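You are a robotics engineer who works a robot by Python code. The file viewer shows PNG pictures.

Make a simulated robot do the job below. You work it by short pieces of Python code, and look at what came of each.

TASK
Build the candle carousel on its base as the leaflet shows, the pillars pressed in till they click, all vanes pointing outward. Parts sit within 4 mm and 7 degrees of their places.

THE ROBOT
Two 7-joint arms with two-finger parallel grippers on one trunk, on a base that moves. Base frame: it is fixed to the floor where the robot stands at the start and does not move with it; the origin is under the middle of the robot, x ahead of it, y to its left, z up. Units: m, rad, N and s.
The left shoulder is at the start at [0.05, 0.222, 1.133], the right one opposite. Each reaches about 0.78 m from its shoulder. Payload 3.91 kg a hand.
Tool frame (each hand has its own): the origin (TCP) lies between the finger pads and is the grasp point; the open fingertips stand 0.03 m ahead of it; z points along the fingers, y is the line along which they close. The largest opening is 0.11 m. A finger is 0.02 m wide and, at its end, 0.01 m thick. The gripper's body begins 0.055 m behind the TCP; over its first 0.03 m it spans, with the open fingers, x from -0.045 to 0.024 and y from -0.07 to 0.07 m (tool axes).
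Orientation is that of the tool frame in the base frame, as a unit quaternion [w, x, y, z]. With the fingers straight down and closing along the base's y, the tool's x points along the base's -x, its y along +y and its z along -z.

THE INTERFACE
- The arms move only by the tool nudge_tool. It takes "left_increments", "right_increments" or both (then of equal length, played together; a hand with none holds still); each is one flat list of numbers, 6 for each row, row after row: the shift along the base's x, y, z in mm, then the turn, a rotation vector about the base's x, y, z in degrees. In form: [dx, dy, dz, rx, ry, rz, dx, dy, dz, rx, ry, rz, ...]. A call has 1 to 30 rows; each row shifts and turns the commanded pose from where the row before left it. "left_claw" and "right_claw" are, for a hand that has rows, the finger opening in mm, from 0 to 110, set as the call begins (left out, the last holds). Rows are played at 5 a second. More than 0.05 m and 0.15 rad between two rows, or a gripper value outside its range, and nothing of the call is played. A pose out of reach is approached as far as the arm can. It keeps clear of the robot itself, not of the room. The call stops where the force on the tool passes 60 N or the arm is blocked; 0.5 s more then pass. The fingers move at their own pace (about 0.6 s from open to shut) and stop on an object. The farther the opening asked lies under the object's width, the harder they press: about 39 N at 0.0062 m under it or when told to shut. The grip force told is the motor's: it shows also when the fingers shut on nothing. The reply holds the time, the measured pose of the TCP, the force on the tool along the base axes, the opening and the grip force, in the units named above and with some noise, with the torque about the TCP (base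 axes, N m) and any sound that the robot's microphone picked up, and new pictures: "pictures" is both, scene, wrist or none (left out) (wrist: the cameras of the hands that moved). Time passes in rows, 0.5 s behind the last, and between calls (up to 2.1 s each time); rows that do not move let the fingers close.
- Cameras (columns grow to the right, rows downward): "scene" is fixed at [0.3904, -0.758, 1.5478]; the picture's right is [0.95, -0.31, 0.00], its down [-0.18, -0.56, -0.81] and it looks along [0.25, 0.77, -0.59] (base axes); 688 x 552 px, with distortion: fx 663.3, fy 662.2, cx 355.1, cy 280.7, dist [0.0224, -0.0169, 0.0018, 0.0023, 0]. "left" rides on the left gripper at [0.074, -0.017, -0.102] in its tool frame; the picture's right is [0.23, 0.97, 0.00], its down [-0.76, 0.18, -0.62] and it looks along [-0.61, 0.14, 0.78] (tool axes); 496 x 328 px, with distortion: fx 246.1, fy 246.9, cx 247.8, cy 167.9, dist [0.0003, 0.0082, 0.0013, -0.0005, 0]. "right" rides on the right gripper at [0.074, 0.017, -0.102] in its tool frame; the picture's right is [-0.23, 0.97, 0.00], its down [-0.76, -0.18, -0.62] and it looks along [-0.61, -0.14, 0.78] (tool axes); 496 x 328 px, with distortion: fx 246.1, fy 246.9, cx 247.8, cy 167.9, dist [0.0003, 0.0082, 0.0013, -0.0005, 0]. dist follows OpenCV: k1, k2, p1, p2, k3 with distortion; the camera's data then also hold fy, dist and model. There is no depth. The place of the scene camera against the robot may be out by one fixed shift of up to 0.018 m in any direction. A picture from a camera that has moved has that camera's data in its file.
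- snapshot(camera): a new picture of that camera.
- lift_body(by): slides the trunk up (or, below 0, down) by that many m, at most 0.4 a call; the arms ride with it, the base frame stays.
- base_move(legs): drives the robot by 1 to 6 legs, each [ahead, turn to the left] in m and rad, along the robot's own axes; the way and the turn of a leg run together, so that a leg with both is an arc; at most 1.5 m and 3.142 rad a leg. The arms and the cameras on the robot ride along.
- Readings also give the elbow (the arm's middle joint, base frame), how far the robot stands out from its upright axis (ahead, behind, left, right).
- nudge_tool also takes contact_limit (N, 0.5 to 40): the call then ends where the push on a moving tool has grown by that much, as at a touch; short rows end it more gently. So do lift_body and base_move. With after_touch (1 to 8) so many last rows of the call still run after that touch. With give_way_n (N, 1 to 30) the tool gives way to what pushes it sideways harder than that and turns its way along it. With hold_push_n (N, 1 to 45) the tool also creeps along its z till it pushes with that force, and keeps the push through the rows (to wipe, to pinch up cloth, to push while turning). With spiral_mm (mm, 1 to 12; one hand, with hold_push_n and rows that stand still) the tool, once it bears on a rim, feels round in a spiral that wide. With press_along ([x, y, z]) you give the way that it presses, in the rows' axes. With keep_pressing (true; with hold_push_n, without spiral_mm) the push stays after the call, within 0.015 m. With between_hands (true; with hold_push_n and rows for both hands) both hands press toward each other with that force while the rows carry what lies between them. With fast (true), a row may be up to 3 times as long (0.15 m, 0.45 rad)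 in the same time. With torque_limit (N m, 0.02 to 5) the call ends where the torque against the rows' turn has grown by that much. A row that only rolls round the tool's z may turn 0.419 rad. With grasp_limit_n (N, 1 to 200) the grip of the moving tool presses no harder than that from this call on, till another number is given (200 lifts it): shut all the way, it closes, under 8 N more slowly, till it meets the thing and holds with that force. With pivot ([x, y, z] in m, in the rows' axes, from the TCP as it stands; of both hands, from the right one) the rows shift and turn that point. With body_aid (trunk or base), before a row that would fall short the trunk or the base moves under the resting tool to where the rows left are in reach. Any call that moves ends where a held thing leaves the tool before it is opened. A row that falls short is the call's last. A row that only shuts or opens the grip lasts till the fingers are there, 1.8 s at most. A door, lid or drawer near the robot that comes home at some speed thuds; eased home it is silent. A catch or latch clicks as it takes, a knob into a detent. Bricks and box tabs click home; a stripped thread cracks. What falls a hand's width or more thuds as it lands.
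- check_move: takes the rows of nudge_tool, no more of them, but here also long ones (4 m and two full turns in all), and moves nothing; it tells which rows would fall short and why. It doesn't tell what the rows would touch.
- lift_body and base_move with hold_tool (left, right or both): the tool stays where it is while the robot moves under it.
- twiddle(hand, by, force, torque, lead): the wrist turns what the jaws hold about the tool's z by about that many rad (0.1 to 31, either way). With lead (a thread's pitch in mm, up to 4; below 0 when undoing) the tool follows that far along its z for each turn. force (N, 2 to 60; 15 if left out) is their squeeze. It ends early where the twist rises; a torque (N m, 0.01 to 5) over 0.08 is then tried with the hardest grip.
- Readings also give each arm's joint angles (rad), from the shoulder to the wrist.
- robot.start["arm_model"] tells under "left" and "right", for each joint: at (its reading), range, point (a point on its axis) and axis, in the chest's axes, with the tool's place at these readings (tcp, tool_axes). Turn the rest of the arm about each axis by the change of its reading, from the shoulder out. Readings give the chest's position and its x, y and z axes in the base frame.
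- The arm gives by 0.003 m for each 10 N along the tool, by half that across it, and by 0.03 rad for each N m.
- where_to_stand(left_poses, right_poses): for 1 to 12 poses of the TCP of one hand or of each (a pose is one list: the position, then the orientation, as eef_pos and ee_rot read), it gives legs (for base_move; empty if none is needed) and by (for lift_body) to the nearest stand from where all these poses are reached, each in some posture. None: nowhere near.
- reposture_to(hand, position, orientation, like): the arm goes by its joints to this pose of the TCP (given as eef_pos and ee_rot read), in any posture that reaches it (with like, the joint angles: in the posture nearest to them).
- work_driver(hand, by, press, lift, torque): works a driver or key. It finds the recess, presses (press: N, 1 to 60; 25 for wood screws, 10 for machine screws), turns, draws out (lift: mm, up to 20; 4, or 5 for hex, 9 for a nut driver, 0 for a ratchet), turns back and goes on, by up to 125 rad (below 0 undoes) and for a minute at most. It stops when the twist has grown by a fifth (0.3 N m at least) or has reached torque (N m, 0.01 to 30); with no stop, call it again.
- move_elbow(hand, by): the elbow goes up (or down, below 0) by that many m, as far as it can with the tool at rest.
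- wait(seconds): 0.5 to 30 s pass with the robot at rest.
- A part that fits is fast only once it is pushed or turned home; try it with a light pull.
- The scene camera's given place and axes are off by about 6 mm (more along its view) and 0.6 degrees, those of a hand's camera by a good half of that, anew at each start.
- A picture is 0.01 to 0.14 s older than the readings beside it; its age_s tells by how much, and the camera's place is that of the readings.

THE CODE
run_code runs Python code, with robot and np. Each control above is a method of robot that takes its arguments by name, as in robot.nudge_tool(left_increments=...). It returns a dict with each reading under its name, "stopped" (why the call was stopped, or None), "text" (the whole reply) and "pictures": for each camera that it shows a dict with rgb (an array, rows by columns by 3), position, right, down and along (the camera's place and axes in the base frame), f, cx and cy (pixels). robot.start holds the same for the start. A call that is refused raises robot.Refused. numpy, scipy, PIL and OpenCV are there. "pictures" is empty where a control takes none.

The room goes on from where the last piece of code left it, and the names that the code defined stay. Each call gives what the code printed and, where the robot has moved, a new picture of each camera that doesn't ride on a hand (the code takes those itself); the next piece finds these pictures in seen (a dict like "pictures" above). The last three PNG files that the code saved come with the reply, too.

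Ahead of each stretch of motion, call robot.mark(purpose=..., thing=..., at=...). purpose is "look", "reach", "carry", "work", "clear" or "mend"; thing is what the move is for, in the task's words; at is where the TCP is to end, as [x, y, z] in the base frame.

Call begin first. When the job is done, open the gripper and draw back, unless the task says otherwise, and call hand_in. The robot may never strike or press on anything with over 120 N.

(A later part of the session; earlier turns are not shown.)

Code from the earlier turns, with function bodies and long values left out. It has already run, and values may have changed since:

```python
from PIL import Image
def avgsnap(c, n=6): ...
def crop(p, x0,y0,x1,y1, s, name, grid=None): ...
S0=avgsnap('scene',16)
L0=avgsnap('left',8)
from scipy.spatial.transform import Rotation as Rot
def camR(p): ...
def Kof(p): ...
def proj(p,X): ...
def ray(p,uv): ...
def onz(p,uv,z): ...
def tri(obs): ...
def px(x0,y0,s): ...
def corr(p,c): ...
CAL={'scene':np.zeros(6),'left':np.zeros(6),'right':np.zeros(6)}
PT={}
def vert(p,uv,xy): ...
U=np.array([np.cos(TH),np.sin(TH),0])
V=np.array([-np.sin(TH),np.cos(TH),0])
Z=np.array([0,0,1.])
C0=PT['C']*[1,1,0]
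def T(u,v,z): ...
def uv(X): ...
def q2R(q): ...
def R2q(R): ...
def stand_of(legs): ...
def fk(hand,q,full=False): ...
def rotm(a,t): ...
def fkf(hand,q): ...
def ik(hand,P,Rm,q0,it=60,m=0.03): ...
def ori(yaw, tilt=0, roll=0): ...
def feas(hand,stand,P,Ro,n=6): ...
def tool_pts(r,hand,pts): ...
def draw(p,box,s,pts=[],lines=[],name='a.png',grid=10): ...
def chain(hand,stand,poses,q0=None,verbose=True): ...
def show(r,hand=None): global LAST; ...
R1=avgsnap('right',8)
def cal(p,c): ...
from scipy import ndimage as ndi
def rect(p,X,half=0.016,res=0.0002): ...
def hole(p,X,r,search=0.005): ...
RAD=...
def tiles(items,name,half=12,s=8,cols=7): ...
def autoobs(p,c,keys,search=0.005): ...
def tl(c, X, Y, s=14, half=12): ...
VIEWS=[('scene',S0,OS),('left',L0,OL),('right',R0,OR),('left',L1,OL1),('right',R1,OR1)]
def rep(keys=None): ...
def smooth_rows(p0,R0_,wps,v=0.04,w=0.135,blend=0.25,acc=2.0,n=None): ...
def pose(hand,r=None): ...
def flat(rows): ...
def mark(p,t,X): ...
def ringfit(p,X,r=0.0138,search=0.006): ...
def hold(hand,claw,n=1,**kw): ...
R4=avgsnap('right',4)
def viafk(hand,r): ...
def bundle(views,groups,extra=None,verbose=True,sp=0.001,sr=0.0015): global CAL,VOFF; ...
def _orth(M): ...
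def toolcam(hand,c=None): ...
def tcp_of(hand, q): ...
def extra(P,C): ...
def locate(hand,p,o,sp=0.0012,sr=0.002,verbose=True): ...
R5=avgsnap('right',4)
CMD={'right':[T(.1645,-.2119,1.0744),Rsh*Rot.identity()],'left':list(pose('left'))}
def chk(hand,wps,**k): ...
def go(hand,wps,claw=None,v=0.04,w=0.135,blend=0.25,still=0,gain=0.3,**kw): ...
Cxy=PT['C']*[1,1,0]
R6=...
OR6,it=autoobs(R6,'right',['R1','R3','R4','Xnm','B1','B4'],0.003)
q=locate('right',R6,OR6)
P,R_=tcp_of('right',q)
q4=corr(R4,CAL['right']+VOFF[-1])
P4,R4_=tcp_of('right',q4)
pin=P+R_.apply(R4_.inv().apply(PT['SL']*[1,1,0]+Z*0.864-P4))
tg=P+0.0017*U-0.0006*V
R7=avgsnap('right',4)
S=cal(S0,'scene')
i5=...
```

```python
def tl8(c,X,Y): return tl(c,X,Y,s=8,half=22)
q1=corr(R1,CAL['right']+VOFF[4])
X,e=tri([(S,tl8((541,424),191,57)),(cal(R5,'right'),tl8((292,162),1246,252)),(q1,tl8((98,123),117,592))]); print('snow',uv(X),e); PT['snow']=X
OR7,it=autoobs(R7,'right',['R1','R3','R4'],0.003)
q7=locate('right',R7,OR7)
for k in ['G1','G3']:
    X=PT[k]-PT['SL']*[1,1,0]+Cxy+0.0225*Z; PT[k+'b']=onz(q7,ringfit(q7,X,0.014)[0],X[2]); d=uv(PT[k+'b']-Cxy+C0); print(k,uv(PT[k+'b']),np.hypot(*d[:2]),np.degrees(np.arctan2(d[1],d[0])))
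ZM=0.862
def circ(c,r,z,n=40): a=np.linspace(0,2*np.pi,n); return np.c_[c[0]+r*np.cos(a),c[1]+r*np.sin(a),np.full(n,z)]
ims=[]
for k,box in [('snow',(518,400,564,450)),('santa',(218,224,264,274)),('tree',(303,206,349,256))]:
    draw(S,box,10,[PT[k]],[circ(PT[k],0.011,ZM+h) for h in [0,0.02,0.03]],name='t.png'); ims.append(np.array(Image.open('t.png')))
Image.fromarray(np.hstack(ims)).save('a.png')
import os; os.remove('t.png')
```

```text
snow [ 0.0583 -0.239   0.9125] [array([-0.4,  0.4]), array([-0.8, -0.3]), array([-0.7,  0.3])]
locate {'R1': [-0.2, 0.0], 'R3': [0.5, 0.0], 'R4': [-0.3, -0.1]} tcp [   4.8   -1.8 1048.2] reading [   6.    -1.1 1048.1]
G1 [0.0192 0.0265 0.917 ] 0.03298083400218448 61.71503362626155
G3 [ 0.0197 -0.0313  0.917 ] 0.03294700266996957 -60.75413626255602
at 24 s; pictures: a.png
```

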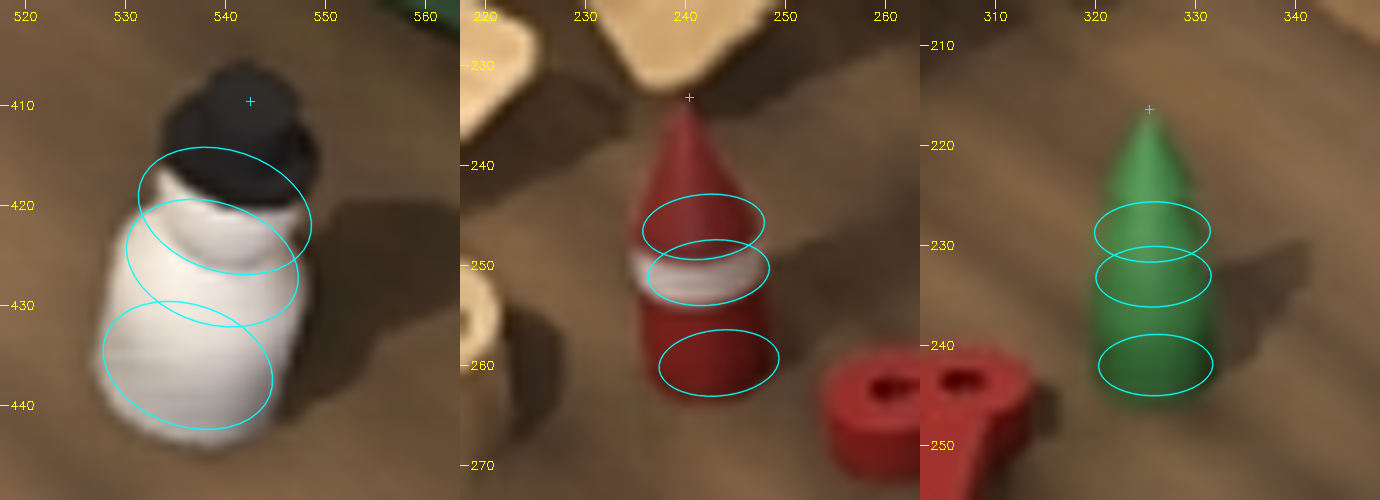

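```python
CMD['right']=[tcp_of('right',q7)[0],CMD['right'][1]]
def figtcp(xy,zb,Ro,h=0.0225,d=0.020): return np.array([xy[0],xy[1],zb+h])-Ro.apply([0,0,d])
Rsn=ori(90,40,180)
Pn=figtcp(PT['snow'],ZM,Rsn)
P0=CMD['right'][0]
wp=[(P0*[1,1,0]+Z*1.14,None),(T(.04,-.13,1.12),ori(45,22,180)),(Pn+Z*0.11,Rsn),(Pn+Z*0.055,Rsn)]
ok=chk('right',wp+[(Pn,Rsn),(Pn+Z*0.1,Rsn),(figtcp(PT['G3b'],0.96,Rsn),Rsn),(figtcp(PT['G3b'],0.912,Rsn),Rsn)])
```

```text
29 rows: every row is in reach
at 24 s; pictures: scene
```

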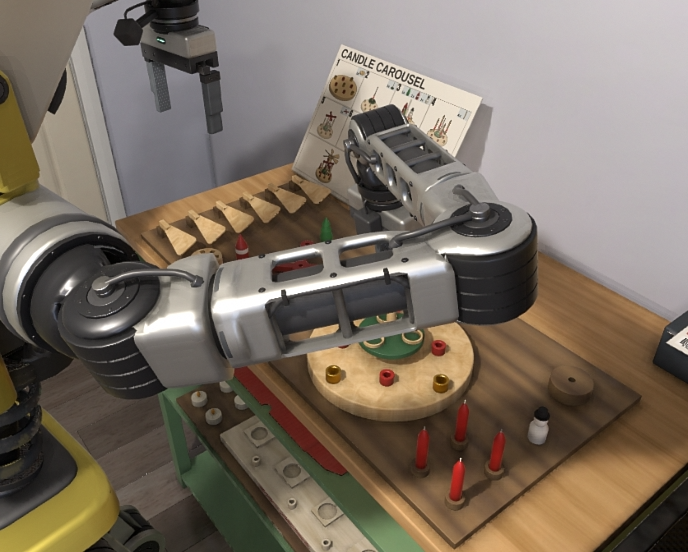

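```python
mark('reach','snowman figure',Pn)
r=go('right',wp,claw=42,still=1)
R8=avgsnap('right',4)
q=cal(R8,'right')
draw(q,(80,0,420,240),4,[PT[k] for k in ['snow','R3','R4','B2','B4']],[circ(PT['snow'],0.012,ZM+h) for h in [0,0.02]],name='a.png',grid=20)
```

```text
t 28.3 stopped: None
  right uvz [ 0.0605 -0.2522  0.9544] F [-0.7, 0.0, -0.3] T [0.02, -0.04, 0.0] w 0.0421 gf 0.1 q [1.344, 1.206, -1.595, 1.025, -0.798, 1.398, -1.733]
  >> ["right joints allow a turn about the tool's z of: [4.887, -1.222]"]
  off mm [ 2.1 -0.3 -0.4] deg [0.34 0.55 0.1 ]
at 28 s; pictures: scene, a.png
```

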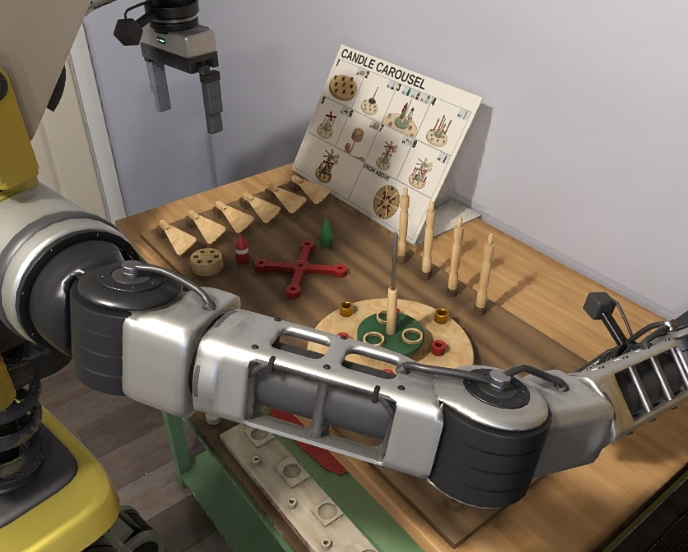

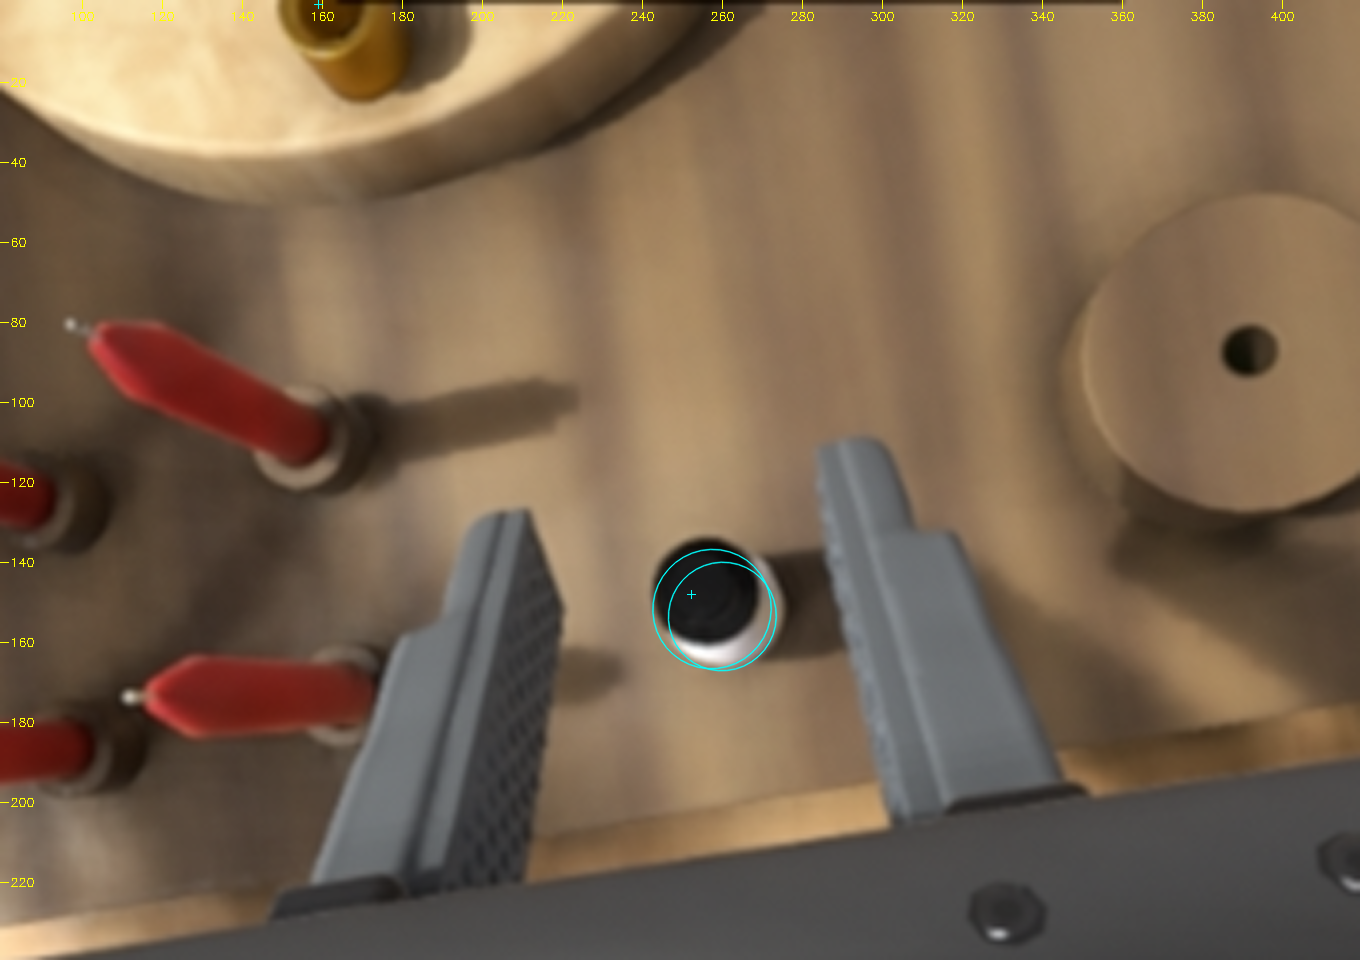

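```python
def sync(hand,q):
    P,R_=tcp_of(hand,q); CMD[hand]=[P,Rot.concatenate([R_,CMD[hand][1]]).mean()]; return P
X=onz(q,(256.0,147.0),ZM+0.042); print(uv(X),uv(sync('right',q)))
Pn=figtcp(X,ZM,Rsn)
r=go('right',[(Pn+Z*0.03,Rsn),(Pn,Rsn)],claw=34,v=0.02)
r=hold('right',20,2)
R9=avgsnap('right',4)
crop(R9,180,80,340,220,7,'a.png',10)
```

```text
[ 0.0601 -0.2378  0.904 ] [ 0.0608 -0.2513  0.9529]
t 29.7 stopped: None
  right uvz [ 0.0599 -0.2533  0.901 ] F [0.2, -0.2, -0.3] T [-0.02, 0.0, 0.02] w 0.0341 gf 0.0 q [1.22, 1.145, -1.592, 0.932, -0.756, 1.33, -1.845]
  >> ["right joints allow a turn about the tool's z of: [5.061, -1.222]"]
  off mm [-0.2 -2.7  1.2] deg [0.25 0.05 0.01]
t 30.5 stopped: None
  right uvz [ 0.0598 -0.253   0.9007] F [-0.1, -0.4, -0.8] T [-0.01, -0.04, 0.01] w 0.0227 gf 19.0 q [1.218, 1.145, -1.592, 0.934, -0.756, 1.328, -1.845]
  >> ["right joints allow a turn about the tool's z of: [5.061, -1.222]"]
at 31 s; pictures: scene, a.png
```

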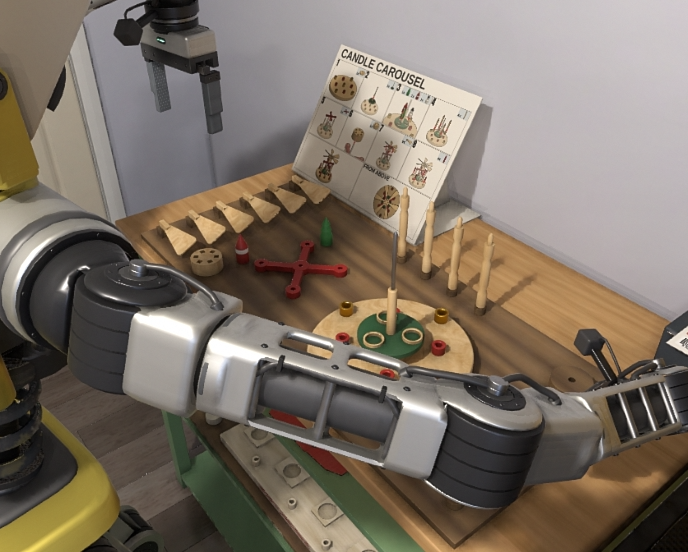

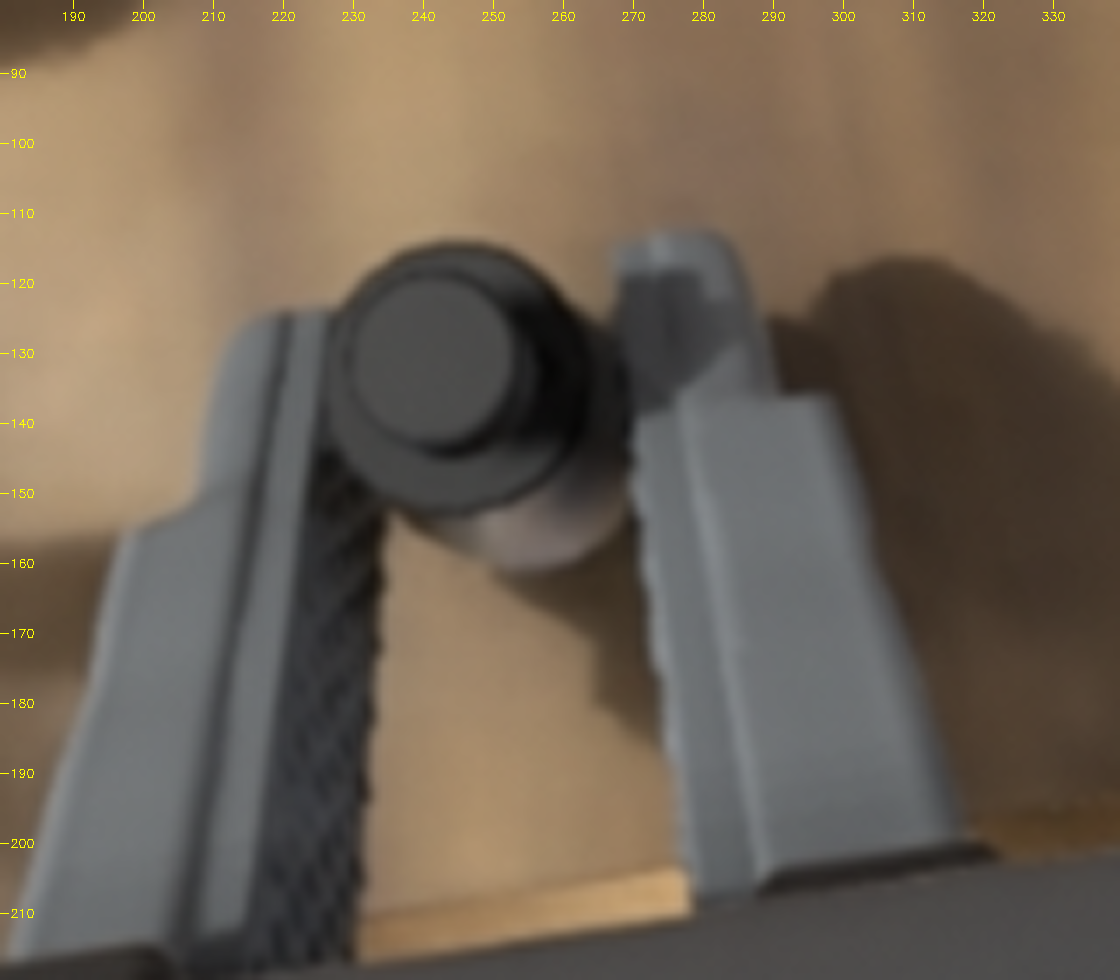

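```python
def camat(hand,P,R_):
    t=toolcam(hand); q=dict(t); q['position']=P+R_.apply(t['position']); q['right'],q['down'],q['along']=(R_.as_matrix()@camR(t)).T; return q
Pg,Rg=CMD['right']; qg=camat('right',Pg,Rg)
Xh=onz(qg,(241.3,130.3),ZM+0.0505); print('snow axis',uv(Xh),uv(onz(qg,(244.7,133.5),ZM+0.042)),'tool',Rg.inv().apply(Xh*[1,1,0]+Z*(ZM+0.0225)-Pg))
OFF=Rg.inv().apply(Xh*[1,1,0]+Z*ZM-Pg)     # foot in the tool frame
ZP=0.912
def footto(xy,z,Ro,off): return np.array([xy[0],xy[1],z])-Ro.apply(off)
Pt=footto(PT['G3b'],ZP,Rsn,OFF)
mark('carry','snowman figure',Pt)
wp=[(Pg*[1,1,0]+Z*(Pt[2]+0.04),Rsn),(Pt+Z*0.04,Rsn),(Pt+Z*0.013,Rsn)]
r=go('right',wp,v=0.035,still=1)
R10=avgsnap('right',4)
q=cal(R10,'right')
draw(q,(80,0,420,240),4,[PT[k] for k in ['R1','R2','R3','R4','B2','B4','G1b','G3b']],[circ(PT['G3b'],0.014,0.917)],name='a.png',grid=20)
```

```text
snow axis [ 0.0601 -0.2364  0.9125] [ 0.0603 -0.2366  0.904 ] tool [0.0014 0.     0.0217]
t 33.3 stopped: None
  right uvz [ 0.0191 -0.0484  0.9648] F [-1.1, 0.1, 0.3] T [0.0, 0.03, 0.0] w 0.0227 gf 18.5 q [1.456, 1.15, -1.691, 1.693, -1.012, 0.946, -1.112]
  >> ["right joints allow a turn about the tool's z of: [4.363, -1.92]"]
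  off mm [-0.5 -2.1  1.6] deg [ 0.06  0.04 -0.07]
at 33 s; pictures: scene, a.png
```

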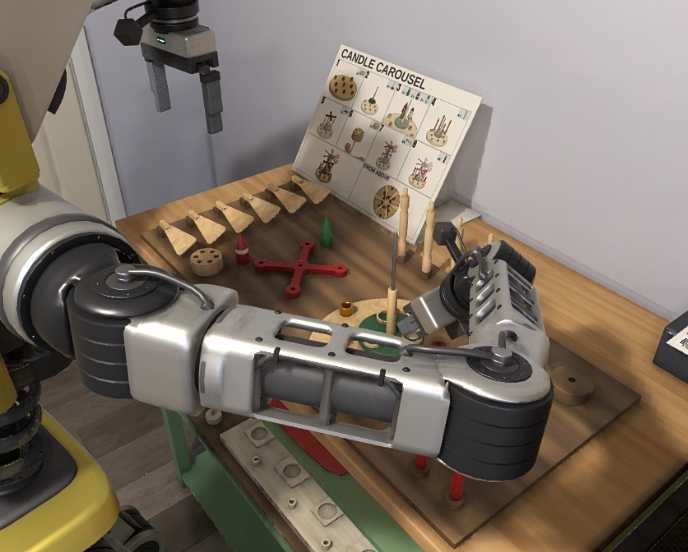

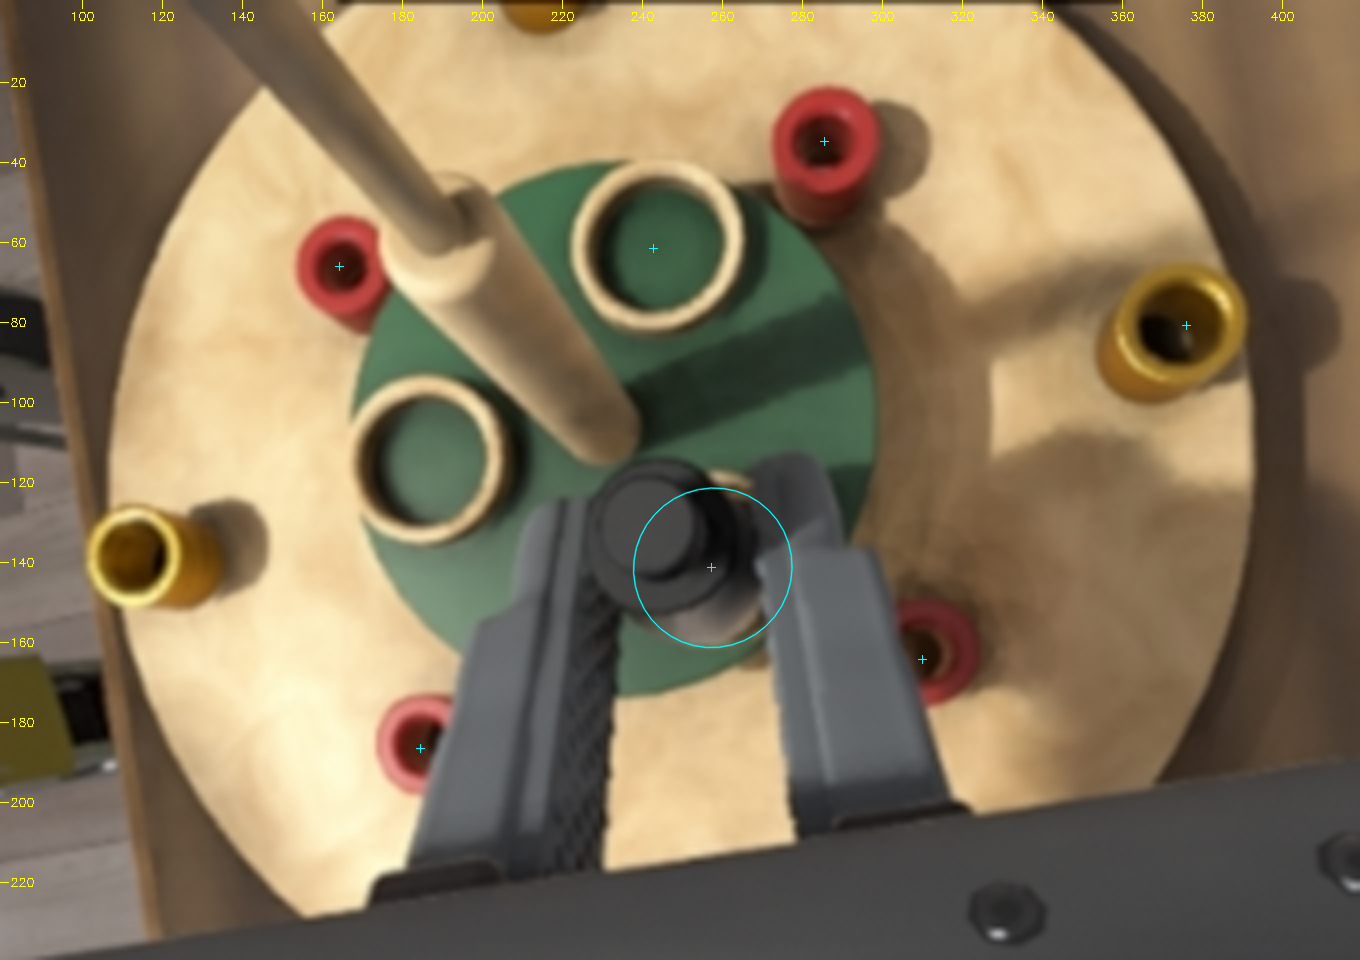

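```python
PT['G2b']=PT['G2']-PT['SL']*[1,1,0]+Cxy+0.0225*Z
o,it=autoobs(R10,'right',['R1','R2'],0.003)
for k in ['G1b','G2b']: o[k]=ringfit(q,PT[k],0.014)[0]
q10=locate('right',R10,o)
g1=onz(q10,o['G1b'],0.917); g2=onz(q10,o['G2b'],0.917); print(uv(g1),uv(g2),np.linalg.norm(g1-g2))
g3=g1+Rot.from_rotvec(Z*np.radians(60)).apply(g2-g1); print('g3',uv(g3),uv(PT['G3b']))
P,R_=tcp_of('right',q10); print('foot',uv(P+R_.apply(OFF)))
draw(q10,(200,90,320,190),9,[],[circ(PT['G3b'],0.0125,0.917),circ(PT['G3b'],0.0155,0.917),circ(P+R_.apply(OFF),0.0115,(P+R_.apply(OFF))[2]+0.02),circ(P+R_.apply(OFF),0.006,(P+R_.apply(OFF))[2]+0.0505)],name='a.png',grid=10)
```

```text
locate {'R1': [0.3, -0.4], 'R2': [-0.5, -0.5], 'G1b': [-0.7, 1.1], 'G2b': [1.5, 0.1]} tcp [ 18.3 -48.8 964. ] reading [ 19.1 -48.4 964.8]
[0.0199 0.0271 0.917 ] [-0.0303 -0.0023  0.917 ] 0.058217781220890115
g3 [ 0.0203 -0.0311  0.917 ] [ 0.0197 -0.0313  0.917 ]
foot [ 0.0183 -0.0337  0.9258]
at 33 s; pictures: a.png
```

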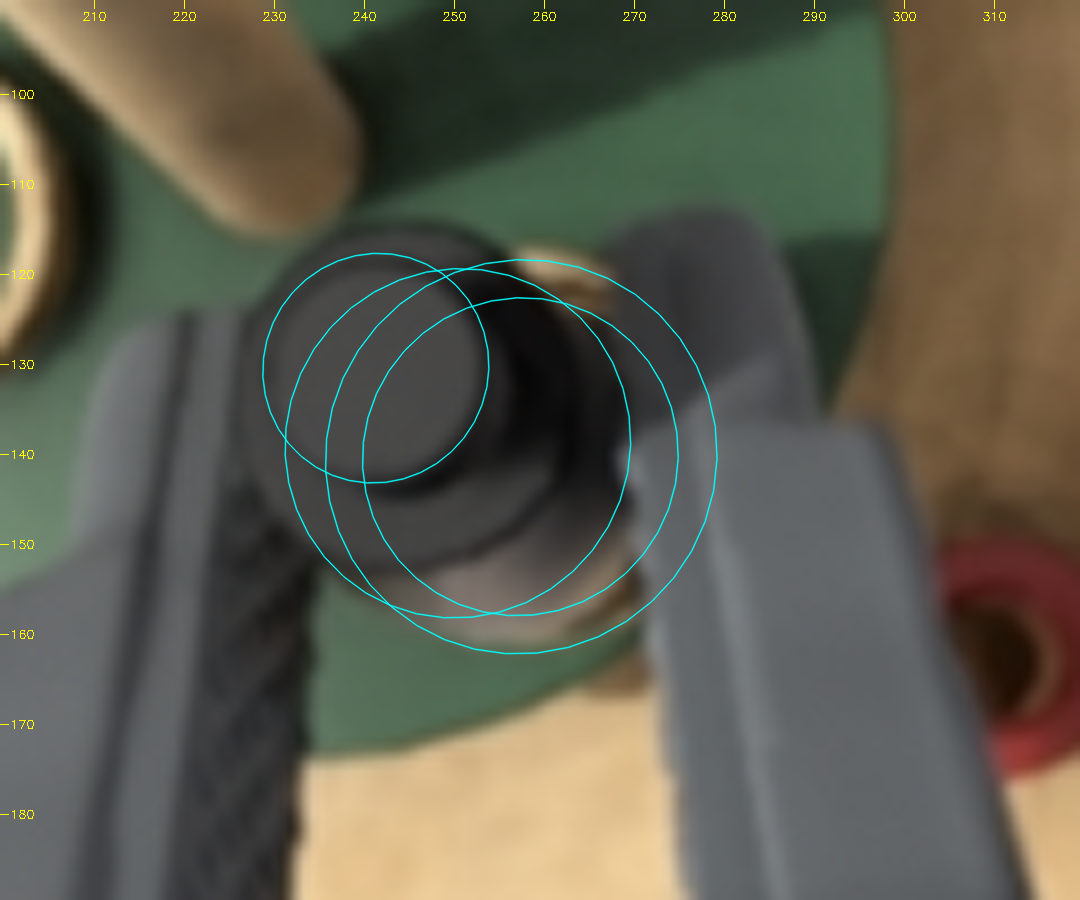

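```python
P=sync('right',q10)
tg=P+0.0013*U+0.0032*V
r=go('right',[(tg-Z*0.004,None),(tg-Z*0.018,None)],v=0.003,contact_limit=2.0)
R11=avgsnap('right',4); crop(R11,150,20,340,200,6,'a.png',10)
print('foot z',(pose('right')[0]+pose('right')[1].apply(OFF))[2])
```

```text
t 34.9 stopped: stopped in row 5 (right hand): the force on the tool changed by as much as was asked; the commanded pose now lies on the row's line, as far along as the tool got
  right uvz [ 0.0196 -0.0442  0.9597] F [-0.6, -0.6, 0.0] T [-0.02, -0.03, 0.02] w 0.0227 gf 18.8 q [1.445, 1.136, -1.691, 1.688, -1.019, 0.935, -1.107]
  >> ["right joints allow a turn about the tool's z of: [4.363, -1.92]", "stopped in row 5 (right hand): the force on the tool changed by as much as was asked; the commanded pose now lies on the row's line, as far along as the tool got"]
  off mm [-0.1  1.4 13.7] deg [-0.01  0.03  0.01]
foot z 0.9215152816302371
at 35 s; pictures: scene, a.png
```

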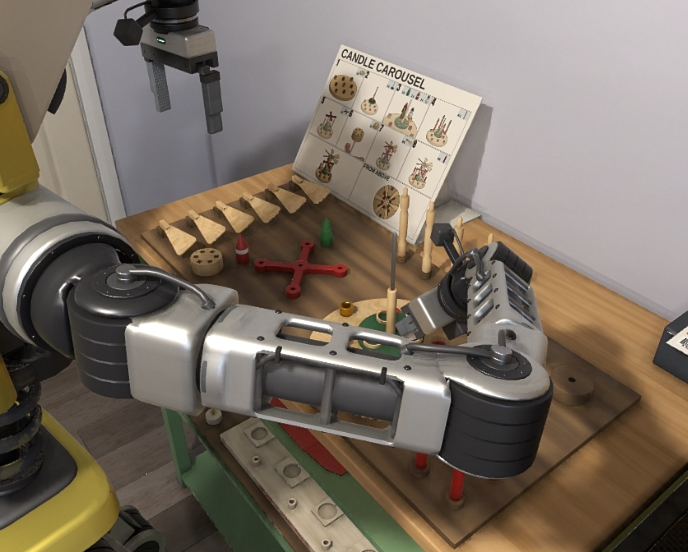

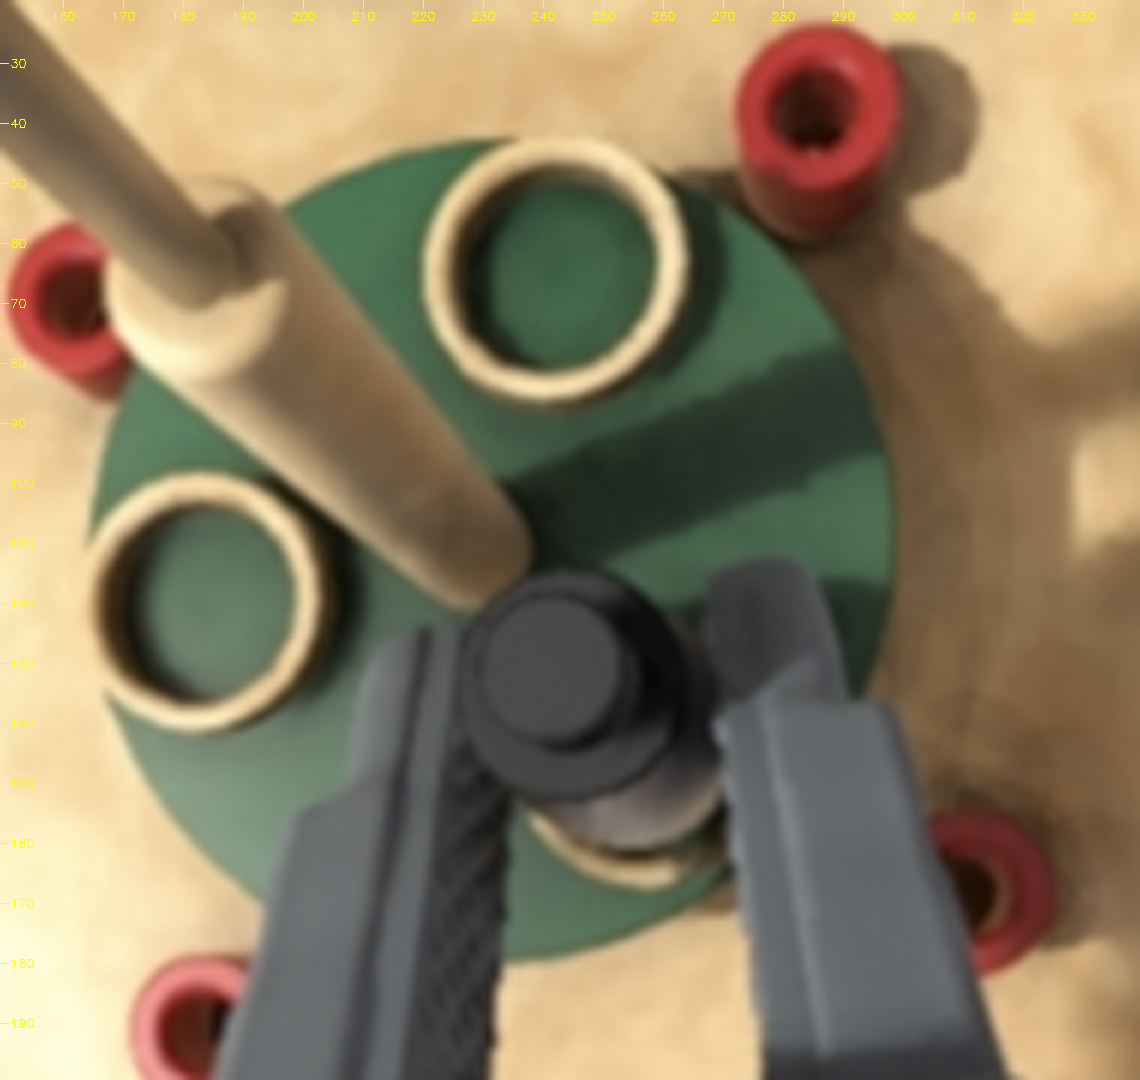

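```python
CMD['right']=[tg-Z*0.0045,CMD['right'][1]]
r=go('right',[(tg-Z*0.0165,None)],v=0.003,contact_limit=3.5)
R11=avgsnap('right',4); crop(R11,150,20,340,200,6,'a.png',10)
print('foot z',(pose('right')[0]+pose('right')[1].apply(OFF))[2])
```

```text
t 36.0 stopped: stopped in row 3 (right hand): the force on the tool changed by as much as was asked; the commanded pose now lies on the row's line, as far along as the tool got
  right uvz [ 0.0201 -0.0439  0.9605] F [0.2, -0.3, 1.1] T [0.01, -0.04, 0.0] w 0.0227 gf 18.3 q [1.442, 1.136, -1.689, 1.686, -1.019, 0.934, -1.11]
  >> ["right joints allow a turn about the tool's z of: [4.363, -1.92]", "stopped in row 3 (right hand): the force on the tool changed by as much as was asked; the commanded pose now lies on the row's line, as far along as the tool got"]
  off mm [ 0.4  1.6 13. ] deg [ 0.09 -0.06 -0.03]
foot z 0.9223314039616163
at 36 s; pictures: scene, a.png
```

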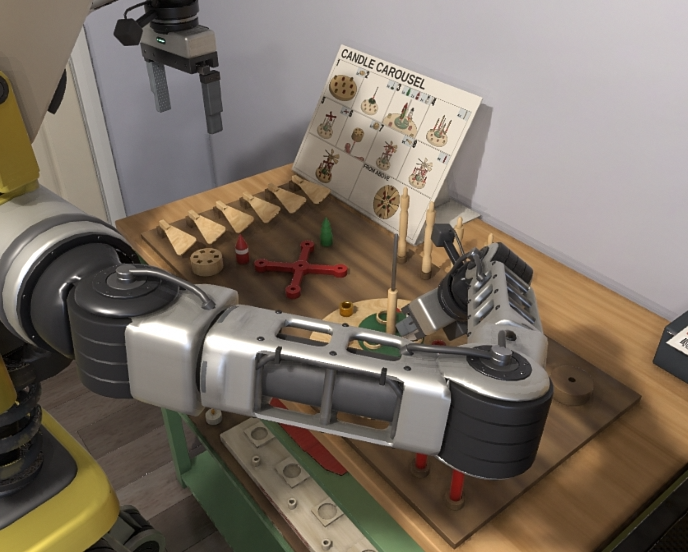

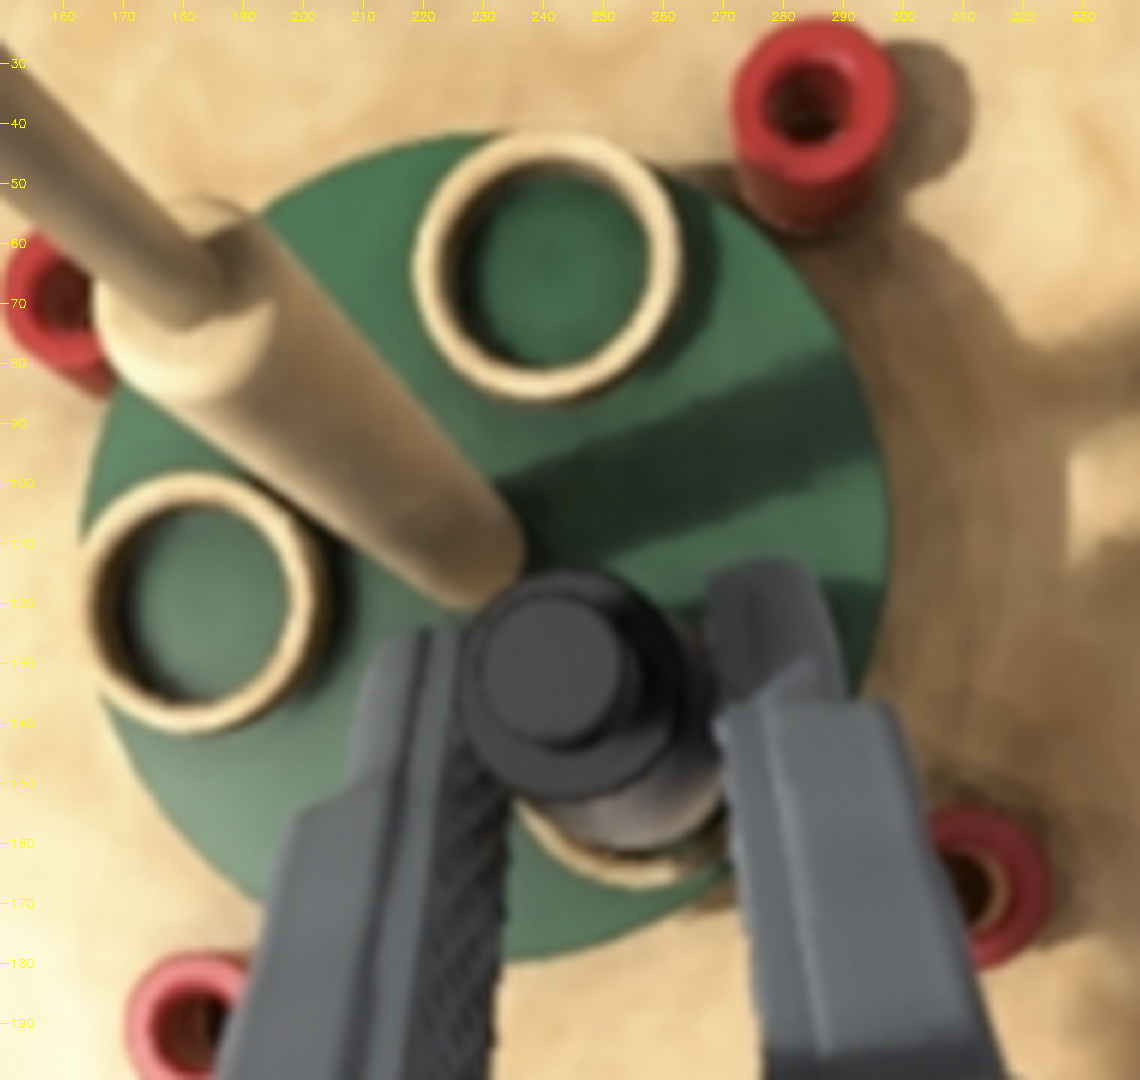

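```python
o,it=autoobs(R11,'right',['R1'],0.003); q=cal(R11,'right')
def circfit(q,X,r0,search=0.004,sign=1,ch=0,w=0.0012):
    # edge based: radial profile extrema -> circle
    c=np.array(X,float)
    for it_ in range(3):
        A=np.linspace(0,2*np.pi,72,endpoint=False); rr=np.arange(r0-0.0035,r0+0.0035,0.0001); pts=[]
        for a in A:
            d=np.array([np.cos(a),np.sin(a),0]); uvp=proj(q,c+rr[:,None]*d)
            g=ndi.map_coordinates(q['rgb'][...,ch],[uvp[:,1],uvp[:,0]],order=3); h=(g.max()+np.percentile(g,10))/2
            m=np.where(g>h)[0]
            if len(m) and m[0]>0 and m[-1]<len(rr)-1: pts.append((a,rr[m[0]],rr[m[-1]]))
        pts=np.array(pts); M=np.c_[np.cos(pts[:,0]),np.sin(pts[:,0]),np.ones(len(pts))]
        si=np.linalg.lstsq(M,pts[:,1],rcond=None)[0]; so=np.linalg.lstsq(M,pts[:,2],rcond=None)[0]
        c[:2]+=(si[:2]+so[:2])/2
    return c,si[2],so[2],len(pts)
for z in [0.917,0.920]:
    g=[circfit(q,PT[k]*[1,1,0]+Z*z,0.014) for k in ['G1b','G2b']]
    print(z,[(np.round(uv(a)*1e3,1),round(b*1e3,2),round(c*1e3,2),n) for a,b,c,n in g],np.linalg.norm(g[0][0]-g[1][0]))
    g3=g[0][0]+Rot.from_rotvec(Z*np.radians(60)).apply(g[1][0]-g[0][0])
    P,R_=tcp_of('right',q); ft=P+R_.apply(OFF); print(' g3',uv(g3),'foot',uv(ft))
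draw(q,(215,105,295,175),14,[],[circ(g3,g[0][1],z),circ(g3,g[0][2],z),circ(ft,0.0116,z),circ(ft,0.0116,z+0.015)],name='a.png',grid=10)
```

```text
0.917 [(array([ 18.9,  27.2, 917. ]), np.float64(12.51), np.float64(15.58), 56), (array([-30.3,  -2.8, 917. ]), np.float64(12.45), np.float64(15.54), 52)] 0.057593181476159085
 g3 [ 0.0203 -0.0304  0.917 ] foot [ 0.0195 -0.0292  0.9201]
0.92 [(array([ 19.2,  25.8, 920. ]), np.float64(12.31), np.float64(15.29), 56), (array([-29.1,  -3.7, 920. ]), np.float64(12.26), np.float64(15.23), 47)] 0.05656442169270633
 g3 [ 0.0206 -0.0308  0.92  ] foot [ 0.0195 -0.0292  0.9201]
at 36 s; pictures: a.png
```

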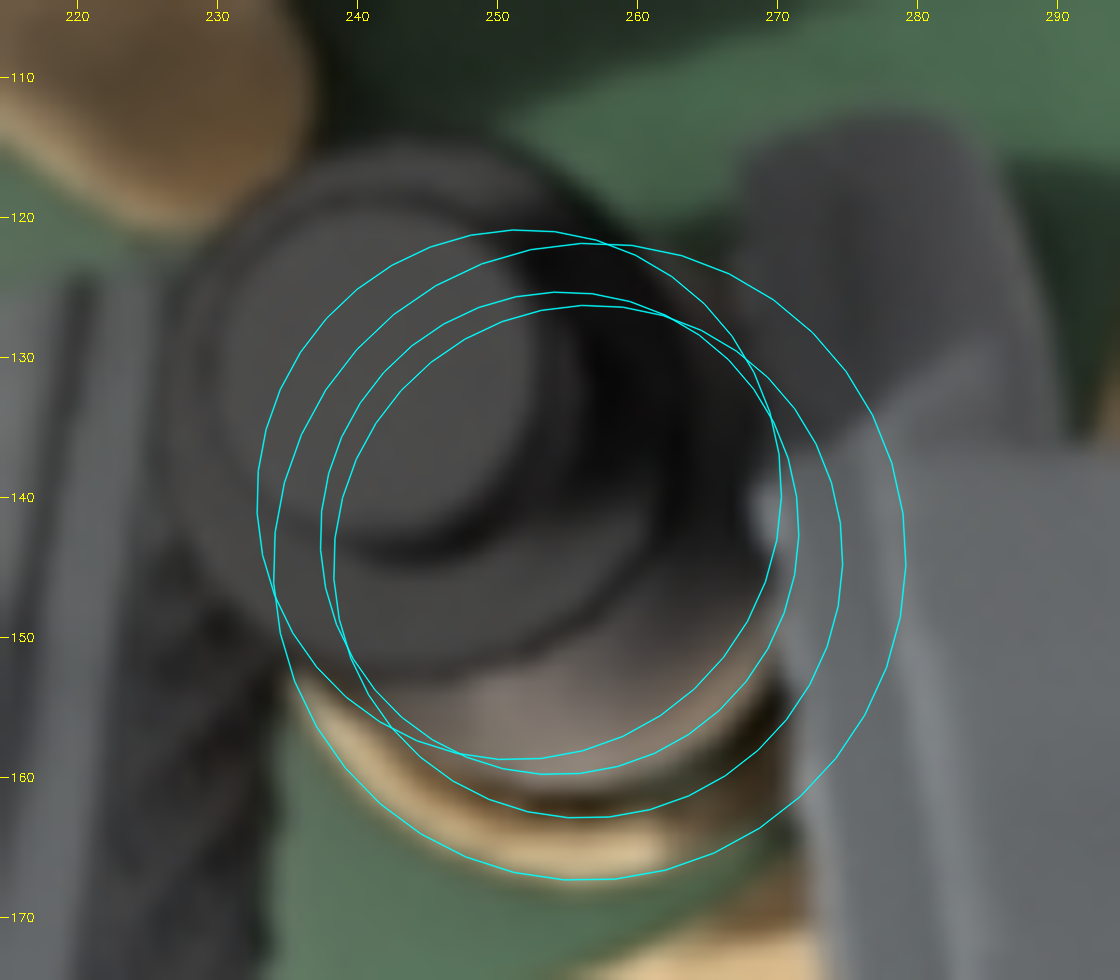

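```python
P0=CMD['right'][0].copy(); d=0.0005*U-0.0011*V
r=go('right',[(P0+d*0.5+Z*0.001,None),(P0+d,None),(P0+d-Z*0.009,None)],v=0.0025,contact_limit=3.5)
R12=avgsnap('right',4); crop(R12,150,20,340,200,6,'a.png',10)
print('dz',pose('right')[0][2]-P0[2])
```

```text
t 37.5 stopped: stopped in row 5 (right hand): the force on the tool changed by as much as was asked; the commanded pose now lies on the row's line, as far along as the tool got
  right uvz [ 0.0204 -0.0441  0.9581] F [0.0, -0.1, -0.7] T [0.05, -0.03, 0.04] w 0.0227 gf 18.5 q [1.438, 1.136, -1.686, 1.682, -1.019, 0.937, -1.114]
  >> ["right joints allow a turn about the tool's z of: [4.363, -1.92]", "stopped in row 5 (right hand): the force on the tool changed by as much as was asked; the commanded pose now lies on the row's line, as far along as the tool got"]
  off mm [-0.1  1.   6.6] deg [-0.09  0.06  0.03]
dz -0.0024000000000000687
at 37 s; pictures: scene, a.png
```

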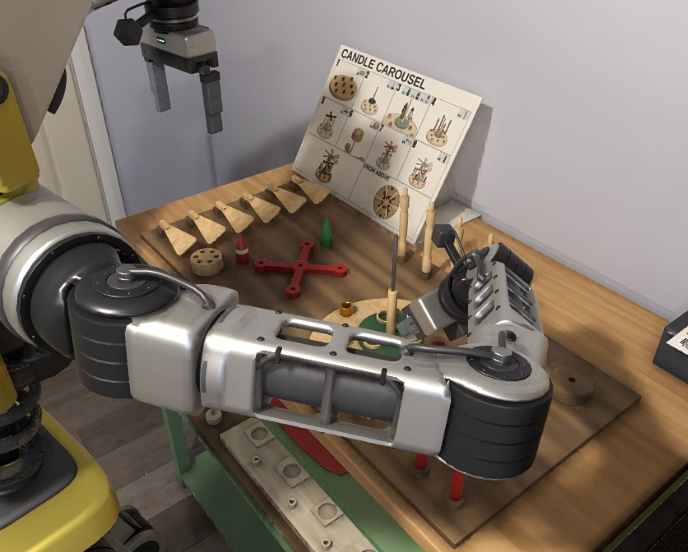

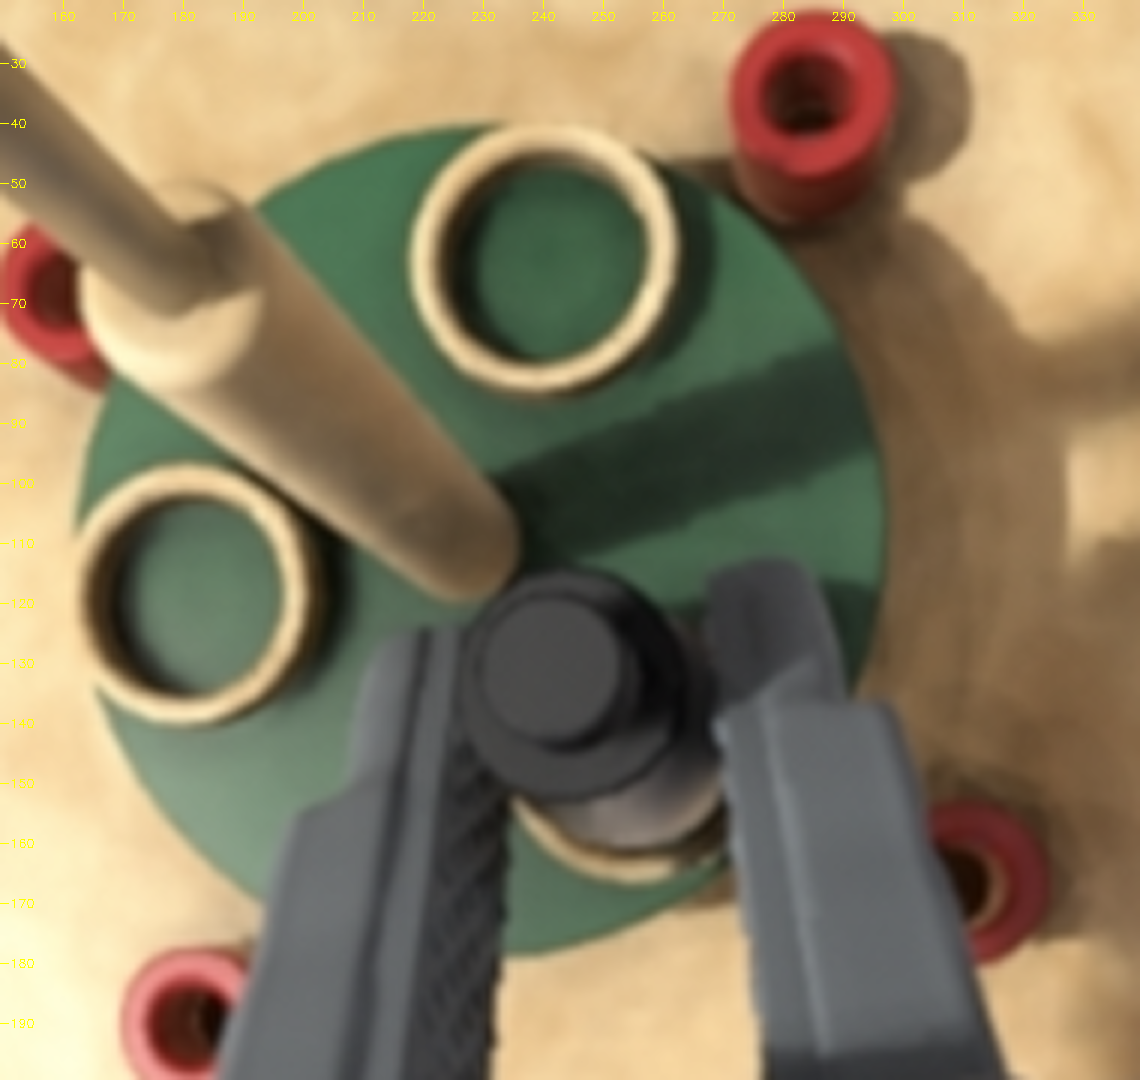

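```python
L2=avgsnap('left',6); S3=avgsnap('scene',6)
crop(L2,0,0,110,110,9,'a.png',10); crop(S3,350,270,470,370,9,'b.png',10)
for p in [R10,R11,R12]:
    q=cal(p,'right'); P,R_=tcp_of('right',q); z=P[2]-0.0415
    g=[circfit(q,PT[k]*[1,1,0]+Z*z,0.014) for k in ['G1b','G2b']]; d=np.linalg.norm(g[0][0]-g[1][0])
    H=q['position'][2]-z; print(round(d*1e3,2),'TCP above ring tops',round((H*0.0572/d-(q['position'][2]-P[2]))*1e3,1))
print(np.linalg.norm(PT['G1']-PT['G2']),np.linalg.norm(PT['G1']-PT['G3']),np.linalg.norm(PT['G3']-PT['G2']))
```

```text
55.86 TCP above ring tops 45.5
57.65 TCP above ring tops 40.2
57.84 TCP above ring tops 39.6
0.05732788562863885 0.05759217414999472 0.057170633534430644
at 37 s; pictures: a.png, b.png
```

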